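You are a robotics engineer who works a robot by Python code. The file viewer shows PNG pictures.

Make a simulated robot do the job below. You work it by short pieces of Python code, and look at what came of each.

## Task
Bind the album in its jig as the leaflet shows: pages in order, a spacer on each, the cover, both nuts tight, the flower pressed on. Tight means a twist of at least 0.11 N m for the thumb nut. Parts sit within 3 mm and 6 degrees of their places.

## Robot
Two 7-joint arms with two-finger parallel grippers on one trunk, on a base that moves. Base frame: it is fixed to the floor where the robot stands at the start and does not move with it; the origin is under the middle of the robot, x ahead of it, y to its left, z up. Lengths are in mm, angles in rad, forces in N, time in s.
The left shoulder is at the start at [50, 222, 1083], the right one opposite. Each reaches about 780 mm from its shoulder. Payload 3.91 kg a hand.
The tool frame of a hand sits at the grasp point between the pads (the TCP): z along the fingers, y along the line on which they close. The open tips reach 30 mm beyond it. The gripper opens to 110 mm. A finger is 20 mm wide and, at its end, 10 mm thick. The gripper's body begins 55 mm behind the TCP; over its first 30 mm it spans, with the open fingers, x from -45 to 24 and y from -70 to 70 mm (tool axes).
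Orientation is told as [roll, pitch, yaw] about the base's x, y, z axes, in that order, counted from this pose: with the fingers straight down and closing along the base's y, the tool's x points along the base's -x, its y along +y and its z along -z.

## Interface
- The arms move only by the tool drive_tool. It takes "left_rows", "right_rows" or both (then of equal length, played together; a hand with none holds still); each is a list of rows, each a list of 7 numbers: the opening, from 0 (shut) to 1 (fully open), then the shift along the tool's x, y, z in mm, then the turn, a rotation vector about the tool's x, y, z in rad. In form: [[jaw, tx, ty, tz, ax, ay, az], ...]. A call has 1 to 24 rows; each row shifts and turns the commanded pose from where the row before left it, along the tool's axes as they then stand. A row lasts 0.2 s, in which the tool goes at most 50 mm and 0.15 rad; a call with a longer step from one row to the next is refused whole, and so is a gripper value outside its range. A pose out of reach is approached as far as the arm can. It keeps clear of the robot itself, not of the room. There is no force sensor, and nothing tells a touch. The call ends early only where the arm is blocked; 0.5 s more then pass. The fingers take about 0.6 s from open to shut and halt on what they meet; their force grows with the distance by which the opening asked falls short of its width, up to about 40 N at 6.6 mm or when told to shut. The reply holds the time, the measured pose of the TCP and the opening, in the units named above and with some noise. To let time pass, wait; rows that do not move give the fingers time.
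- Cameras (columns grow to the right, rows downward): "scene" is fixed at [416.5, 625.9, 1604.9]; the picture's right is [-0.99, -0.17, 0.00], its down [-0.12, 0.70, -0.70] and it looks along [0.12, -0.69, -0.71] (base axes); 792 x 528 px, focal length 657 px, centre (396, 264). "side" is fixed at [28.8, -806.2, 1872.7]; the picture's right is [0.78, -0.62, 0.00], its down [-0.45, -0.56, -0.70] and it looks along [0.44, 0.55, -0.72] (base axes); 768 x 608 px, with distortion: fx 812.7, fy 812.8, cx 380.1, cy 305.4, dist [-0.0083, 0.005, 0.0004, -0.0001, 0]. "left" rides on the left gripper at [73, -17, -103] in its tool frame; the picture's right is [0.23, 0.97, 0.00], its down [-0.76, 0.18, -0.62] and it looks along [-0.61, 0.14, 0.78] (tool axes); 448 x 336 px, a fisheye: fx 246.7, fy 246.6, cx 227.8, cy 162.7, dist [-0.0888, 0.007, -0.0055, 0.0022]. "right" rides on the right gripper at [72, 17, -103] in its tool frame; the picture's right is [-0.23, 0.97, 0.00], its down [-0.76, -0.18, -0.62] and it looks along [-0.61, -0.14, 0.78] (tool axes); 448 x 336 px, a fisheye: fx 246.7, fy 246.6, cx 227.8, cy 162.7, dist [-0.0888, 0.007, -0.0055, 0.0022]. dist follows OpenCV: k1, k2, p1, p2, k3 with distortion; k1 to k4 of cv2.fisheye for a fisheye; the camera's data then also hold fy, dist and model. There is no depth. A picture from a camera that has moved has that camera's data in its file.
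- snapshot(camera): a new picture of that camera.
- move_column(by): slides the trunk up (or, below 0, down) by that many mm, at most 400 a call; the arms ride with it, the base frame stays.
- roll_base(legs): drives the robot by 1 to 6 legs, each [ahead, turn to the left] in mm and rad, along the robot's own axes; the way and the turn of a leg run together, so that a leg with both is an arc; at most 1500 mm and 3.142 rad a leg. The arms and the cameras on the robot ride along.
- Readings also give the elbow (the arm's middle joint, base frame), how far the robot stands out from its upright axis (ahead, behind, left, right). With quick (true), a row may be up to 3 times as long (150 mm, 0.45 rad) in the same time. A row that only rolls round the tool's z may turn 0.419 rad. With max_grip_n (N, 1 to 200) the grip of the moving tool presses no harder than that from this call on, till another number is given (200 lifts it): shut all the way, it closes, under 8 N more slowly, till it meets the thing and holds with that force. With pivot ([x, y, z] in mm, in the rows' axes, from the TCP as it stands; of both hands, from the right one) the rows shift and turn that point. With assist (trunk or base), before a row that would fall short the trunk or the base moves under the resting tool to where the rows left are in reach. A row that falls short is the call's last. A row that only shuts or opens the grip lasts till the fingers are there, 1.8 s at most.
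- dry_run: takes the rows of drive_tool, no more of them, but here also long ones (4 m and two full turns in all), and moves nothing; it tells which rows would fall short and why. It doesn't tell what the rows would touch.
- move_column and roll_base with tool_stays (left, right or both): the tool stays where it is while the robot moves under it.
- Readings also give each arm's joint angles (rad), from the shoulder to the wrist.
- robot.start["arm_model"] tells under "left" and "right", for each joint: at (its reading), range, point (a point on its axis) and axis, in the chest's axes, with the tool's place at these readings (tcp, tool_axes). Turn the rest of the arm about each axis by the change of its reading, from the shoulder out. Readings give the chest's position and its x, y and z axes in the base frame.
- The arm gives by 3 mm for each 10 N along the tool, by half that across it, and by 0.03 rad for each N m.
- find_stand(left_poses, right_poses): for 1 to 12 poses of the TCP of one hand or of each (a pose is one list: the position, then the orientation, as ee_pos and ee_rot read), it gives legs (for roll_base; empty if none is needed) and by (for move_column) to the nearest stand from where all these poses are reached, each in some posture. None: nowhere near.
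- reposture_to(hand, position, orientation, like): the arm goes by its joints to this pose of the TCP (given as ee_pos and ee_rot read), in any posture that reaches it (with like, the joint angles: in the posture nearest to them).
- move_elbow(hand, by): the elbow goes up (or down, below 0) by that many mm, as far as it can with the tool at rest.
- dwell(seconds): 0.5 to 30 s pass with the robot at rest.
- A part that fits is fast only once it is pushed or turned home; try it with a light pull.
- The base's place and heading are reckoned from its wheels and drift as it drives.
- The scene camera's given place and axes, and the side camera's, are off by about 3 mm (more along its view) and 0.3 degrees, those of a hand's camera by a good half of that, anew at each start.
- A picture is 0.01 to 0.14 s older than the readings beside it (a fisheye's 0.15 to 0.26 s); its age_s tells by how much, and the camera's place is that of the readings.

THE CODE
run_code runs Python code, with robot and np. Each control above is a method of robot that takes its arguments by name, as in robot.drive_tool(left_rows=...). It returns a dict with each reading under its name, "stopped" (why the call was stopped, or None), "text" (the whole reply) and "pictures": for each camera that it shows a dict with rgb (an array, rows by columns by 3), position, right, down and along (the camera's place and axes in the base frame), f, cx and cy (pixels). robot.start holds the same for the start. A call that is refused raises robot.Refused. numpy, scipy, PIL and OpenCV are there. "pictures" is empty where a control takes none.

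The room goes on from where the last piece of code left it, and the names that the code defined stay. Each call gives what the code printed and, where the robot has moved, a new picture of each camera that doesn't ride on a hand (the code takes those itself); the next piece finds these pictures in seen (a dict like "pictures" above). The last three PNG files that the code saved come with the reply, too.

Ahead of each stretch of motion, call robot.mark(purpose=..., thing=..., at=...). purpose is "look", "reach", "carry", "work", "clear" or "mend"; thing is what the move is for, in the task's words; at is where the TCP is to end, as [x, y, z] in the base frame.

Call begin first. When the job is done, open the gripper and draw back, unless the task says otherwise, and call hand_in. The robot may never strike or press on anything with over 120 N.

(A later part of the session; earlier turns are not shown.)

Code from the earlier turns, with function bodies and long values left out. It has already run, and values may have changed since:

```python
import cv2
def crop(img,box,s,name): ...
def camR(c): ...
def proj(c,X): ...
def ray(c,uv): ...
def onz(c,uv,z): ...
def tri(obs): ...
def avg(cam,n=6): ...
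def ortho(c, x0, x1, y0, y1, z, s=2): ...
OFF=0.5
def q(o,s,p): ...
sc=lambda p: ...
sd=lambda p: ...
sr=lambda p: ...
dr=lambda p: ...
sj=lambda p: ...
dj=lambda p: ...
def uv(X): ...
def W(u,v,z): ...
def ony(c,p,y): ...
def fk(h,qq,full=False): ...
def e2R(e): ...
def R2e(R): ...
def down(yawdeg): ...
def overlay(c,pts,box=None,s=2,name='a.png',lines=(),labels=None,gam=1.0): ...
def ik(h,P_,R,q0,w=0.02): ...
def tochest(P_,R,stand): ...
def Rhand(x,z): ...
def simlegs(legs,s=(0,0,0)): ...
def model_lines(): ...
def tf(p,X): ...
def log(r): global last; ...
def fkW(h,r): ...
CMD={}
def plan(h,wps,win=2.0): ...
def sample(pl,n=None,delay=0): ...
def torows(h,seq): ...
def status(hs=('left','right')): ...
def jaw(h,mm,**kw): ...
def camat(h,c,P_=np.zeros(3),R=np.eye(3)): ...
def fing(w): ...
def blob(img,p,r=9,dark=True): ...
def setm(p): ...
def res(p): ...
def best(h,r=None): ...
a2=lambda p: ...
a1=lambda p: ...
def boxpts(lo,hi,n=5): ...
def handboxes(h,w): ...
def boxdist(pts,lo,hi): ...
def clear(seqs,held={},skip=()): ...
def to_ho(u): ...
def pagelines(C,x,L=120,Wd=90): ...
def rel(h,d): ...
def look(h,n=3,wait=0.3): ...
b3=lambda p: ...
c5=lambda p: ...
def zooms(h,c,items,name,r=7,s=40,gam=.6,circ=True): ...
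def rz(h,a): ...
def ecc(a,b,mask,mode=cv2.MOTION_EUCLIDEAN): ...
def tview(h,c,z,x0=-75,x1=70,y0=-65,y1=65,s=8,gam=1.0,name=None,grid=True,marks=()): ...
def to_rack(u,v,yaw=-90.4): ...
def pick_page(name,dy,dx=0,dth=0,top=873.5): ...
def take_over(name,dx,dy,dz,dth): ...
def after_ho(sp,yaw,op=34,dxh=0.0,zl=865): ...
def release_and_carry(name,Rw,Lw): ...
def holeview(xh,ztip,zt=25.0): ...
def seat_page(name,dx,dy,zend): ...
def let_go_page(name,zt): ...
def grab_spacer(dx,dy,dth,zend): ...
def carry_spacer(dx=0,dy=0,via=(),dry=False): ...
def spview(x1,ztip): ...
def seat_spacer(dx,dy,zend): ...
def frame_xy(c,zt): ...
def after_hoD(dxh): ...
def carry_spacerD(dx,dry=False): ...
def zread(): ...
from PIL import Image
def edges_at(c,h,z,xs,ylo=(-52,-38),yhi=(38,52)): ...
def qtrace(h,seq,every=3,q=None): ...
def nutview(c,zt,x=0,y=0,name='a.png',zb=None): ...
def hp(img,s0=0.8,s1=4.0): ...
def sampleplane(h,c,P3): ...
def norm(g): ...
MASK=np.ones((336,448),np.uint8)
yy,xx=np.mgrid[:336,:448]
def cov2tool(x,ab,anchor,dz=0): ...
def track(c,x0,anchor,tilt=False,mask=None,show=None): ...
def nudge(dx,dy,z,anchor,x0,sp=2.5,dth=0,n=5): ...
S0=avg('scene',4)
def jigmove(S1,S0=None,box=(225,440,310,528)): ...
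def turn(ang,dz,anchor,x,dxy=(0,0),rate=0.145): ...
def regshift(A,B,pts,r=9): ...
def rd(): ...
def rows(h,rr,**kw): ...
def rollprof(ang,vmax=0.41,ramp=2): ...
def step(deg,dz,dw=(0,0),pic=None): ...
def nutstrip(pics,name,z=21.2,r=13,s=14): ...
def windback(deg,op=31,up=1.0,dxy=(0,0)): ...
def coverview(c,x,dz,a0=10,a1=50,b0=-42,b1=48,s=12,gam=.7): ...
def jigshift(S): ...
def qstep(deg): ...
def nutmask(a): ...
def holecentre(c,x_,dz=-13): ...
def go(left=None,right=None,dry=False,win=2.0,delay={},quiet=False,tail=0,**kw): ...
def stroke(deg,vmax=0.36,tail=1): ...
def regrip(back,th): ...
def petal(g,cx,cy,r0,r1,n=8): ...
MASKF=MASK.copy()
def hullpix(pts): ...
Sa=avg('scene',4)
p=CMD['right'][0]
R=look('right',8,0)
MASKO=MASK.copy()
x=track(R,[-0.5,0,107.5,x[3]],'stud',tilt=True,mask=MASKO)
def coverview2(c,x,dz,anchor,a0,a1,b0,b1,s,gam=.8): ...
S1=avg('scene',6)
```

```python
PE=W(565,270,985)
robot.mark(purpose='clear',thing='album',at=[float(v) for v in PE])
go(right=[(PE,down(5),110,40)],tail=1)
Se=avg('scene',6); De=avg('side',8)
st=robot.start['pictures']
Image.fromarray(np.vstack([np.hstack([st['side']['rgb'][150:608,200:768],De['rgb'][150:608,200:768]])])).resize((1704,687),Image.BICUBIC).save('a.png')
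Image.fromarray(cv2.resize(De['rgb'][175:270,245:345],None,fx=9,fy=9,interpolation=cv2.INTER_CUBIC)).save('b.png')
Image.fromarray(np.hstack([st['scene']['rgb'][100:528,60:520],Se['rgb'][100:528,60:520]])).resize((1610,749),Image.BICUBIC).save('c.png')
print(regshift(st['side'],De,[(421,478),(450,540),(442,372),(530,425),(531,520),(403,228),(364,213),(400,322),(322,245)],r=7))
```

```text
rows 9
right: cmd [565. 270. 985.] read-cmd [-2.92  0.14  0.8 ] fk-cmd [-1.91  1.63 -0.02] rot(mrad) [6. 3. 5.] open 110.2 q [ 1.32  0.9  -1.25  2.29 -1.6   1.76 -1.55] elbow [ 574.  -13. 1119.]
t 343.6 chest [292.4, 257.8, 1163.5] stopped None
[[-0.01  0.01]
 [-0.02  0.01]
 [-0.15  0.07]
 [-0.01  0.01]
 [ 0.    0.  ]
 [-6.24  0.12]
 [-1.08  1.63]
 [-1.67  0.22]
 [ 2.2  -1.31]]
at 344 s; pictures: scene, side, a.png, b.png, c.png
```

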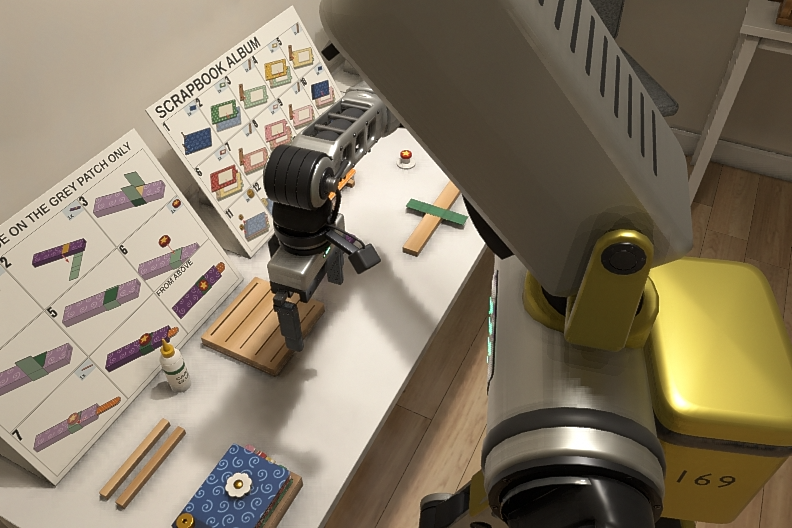

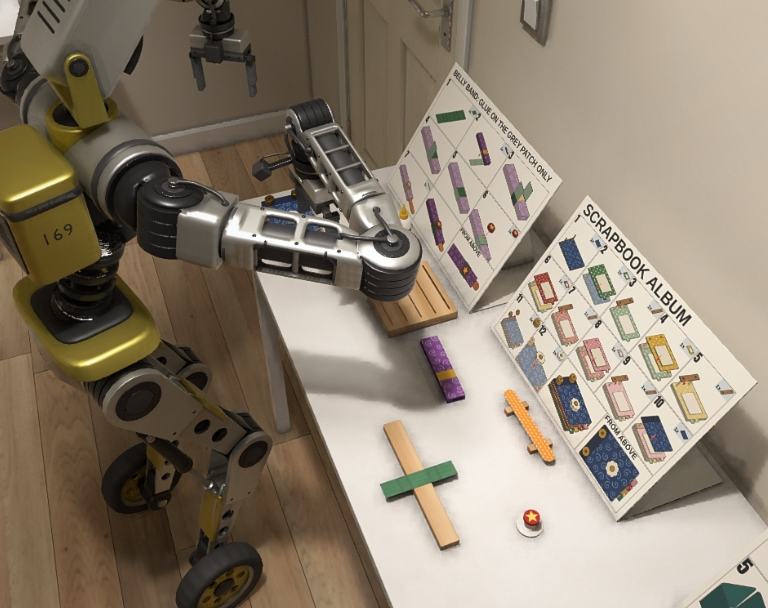

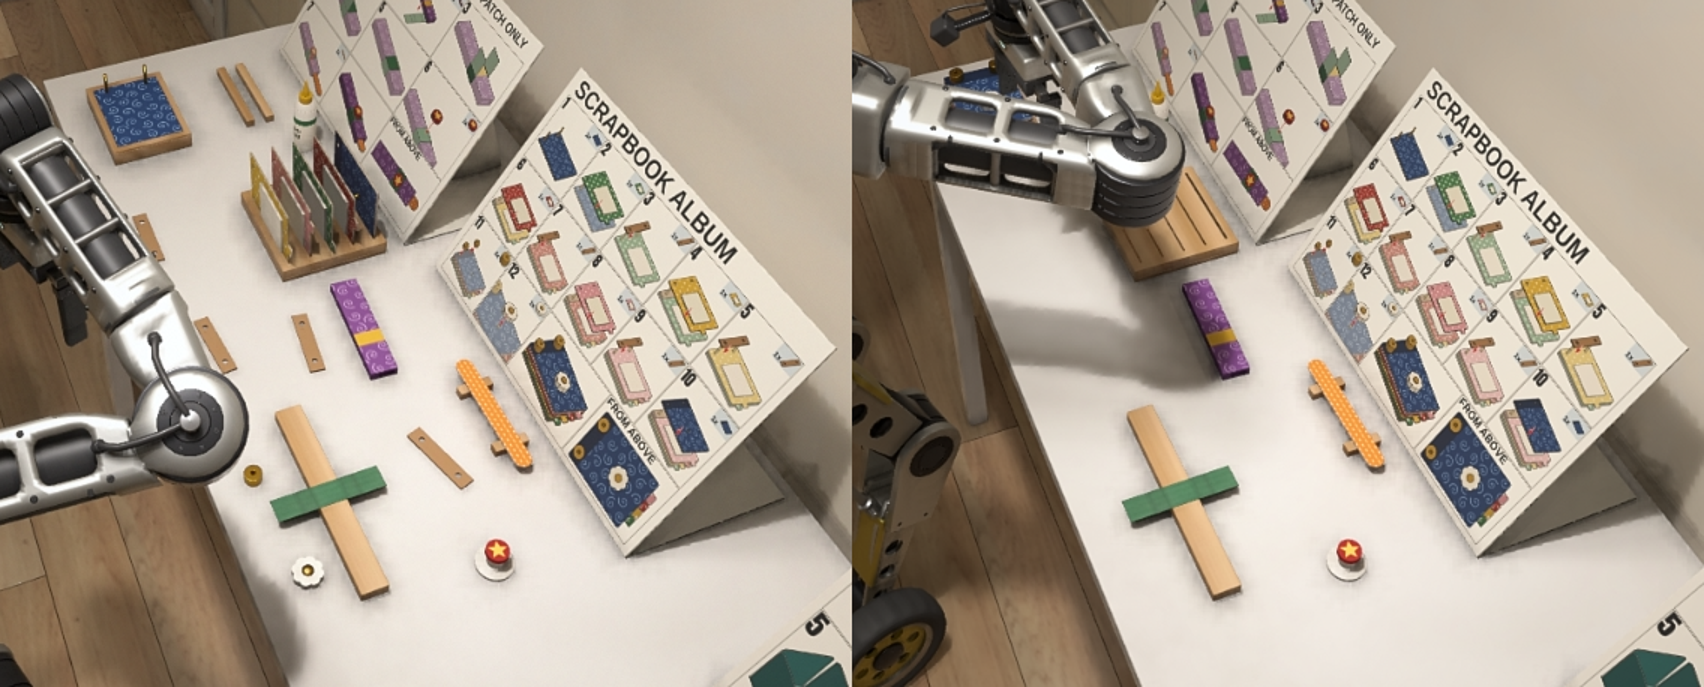

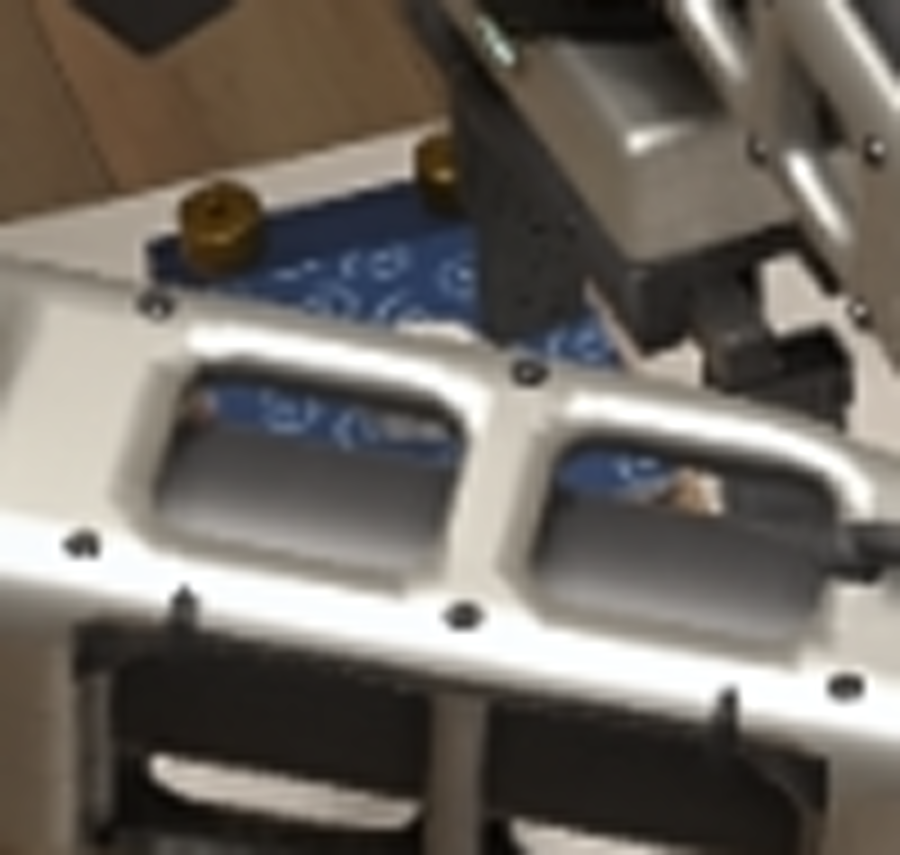

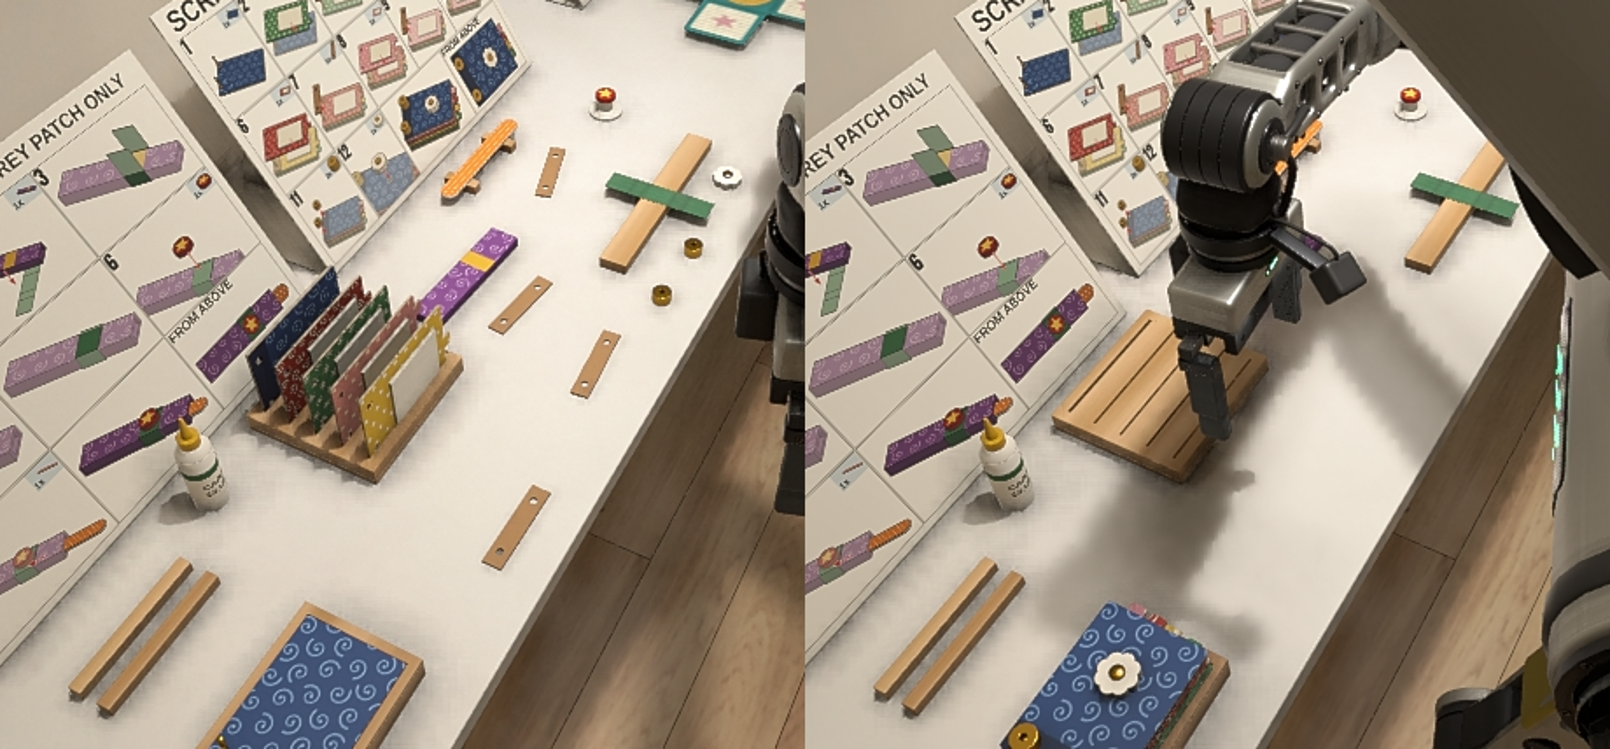

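Request:
hand_in()

```text
Handed in.
```

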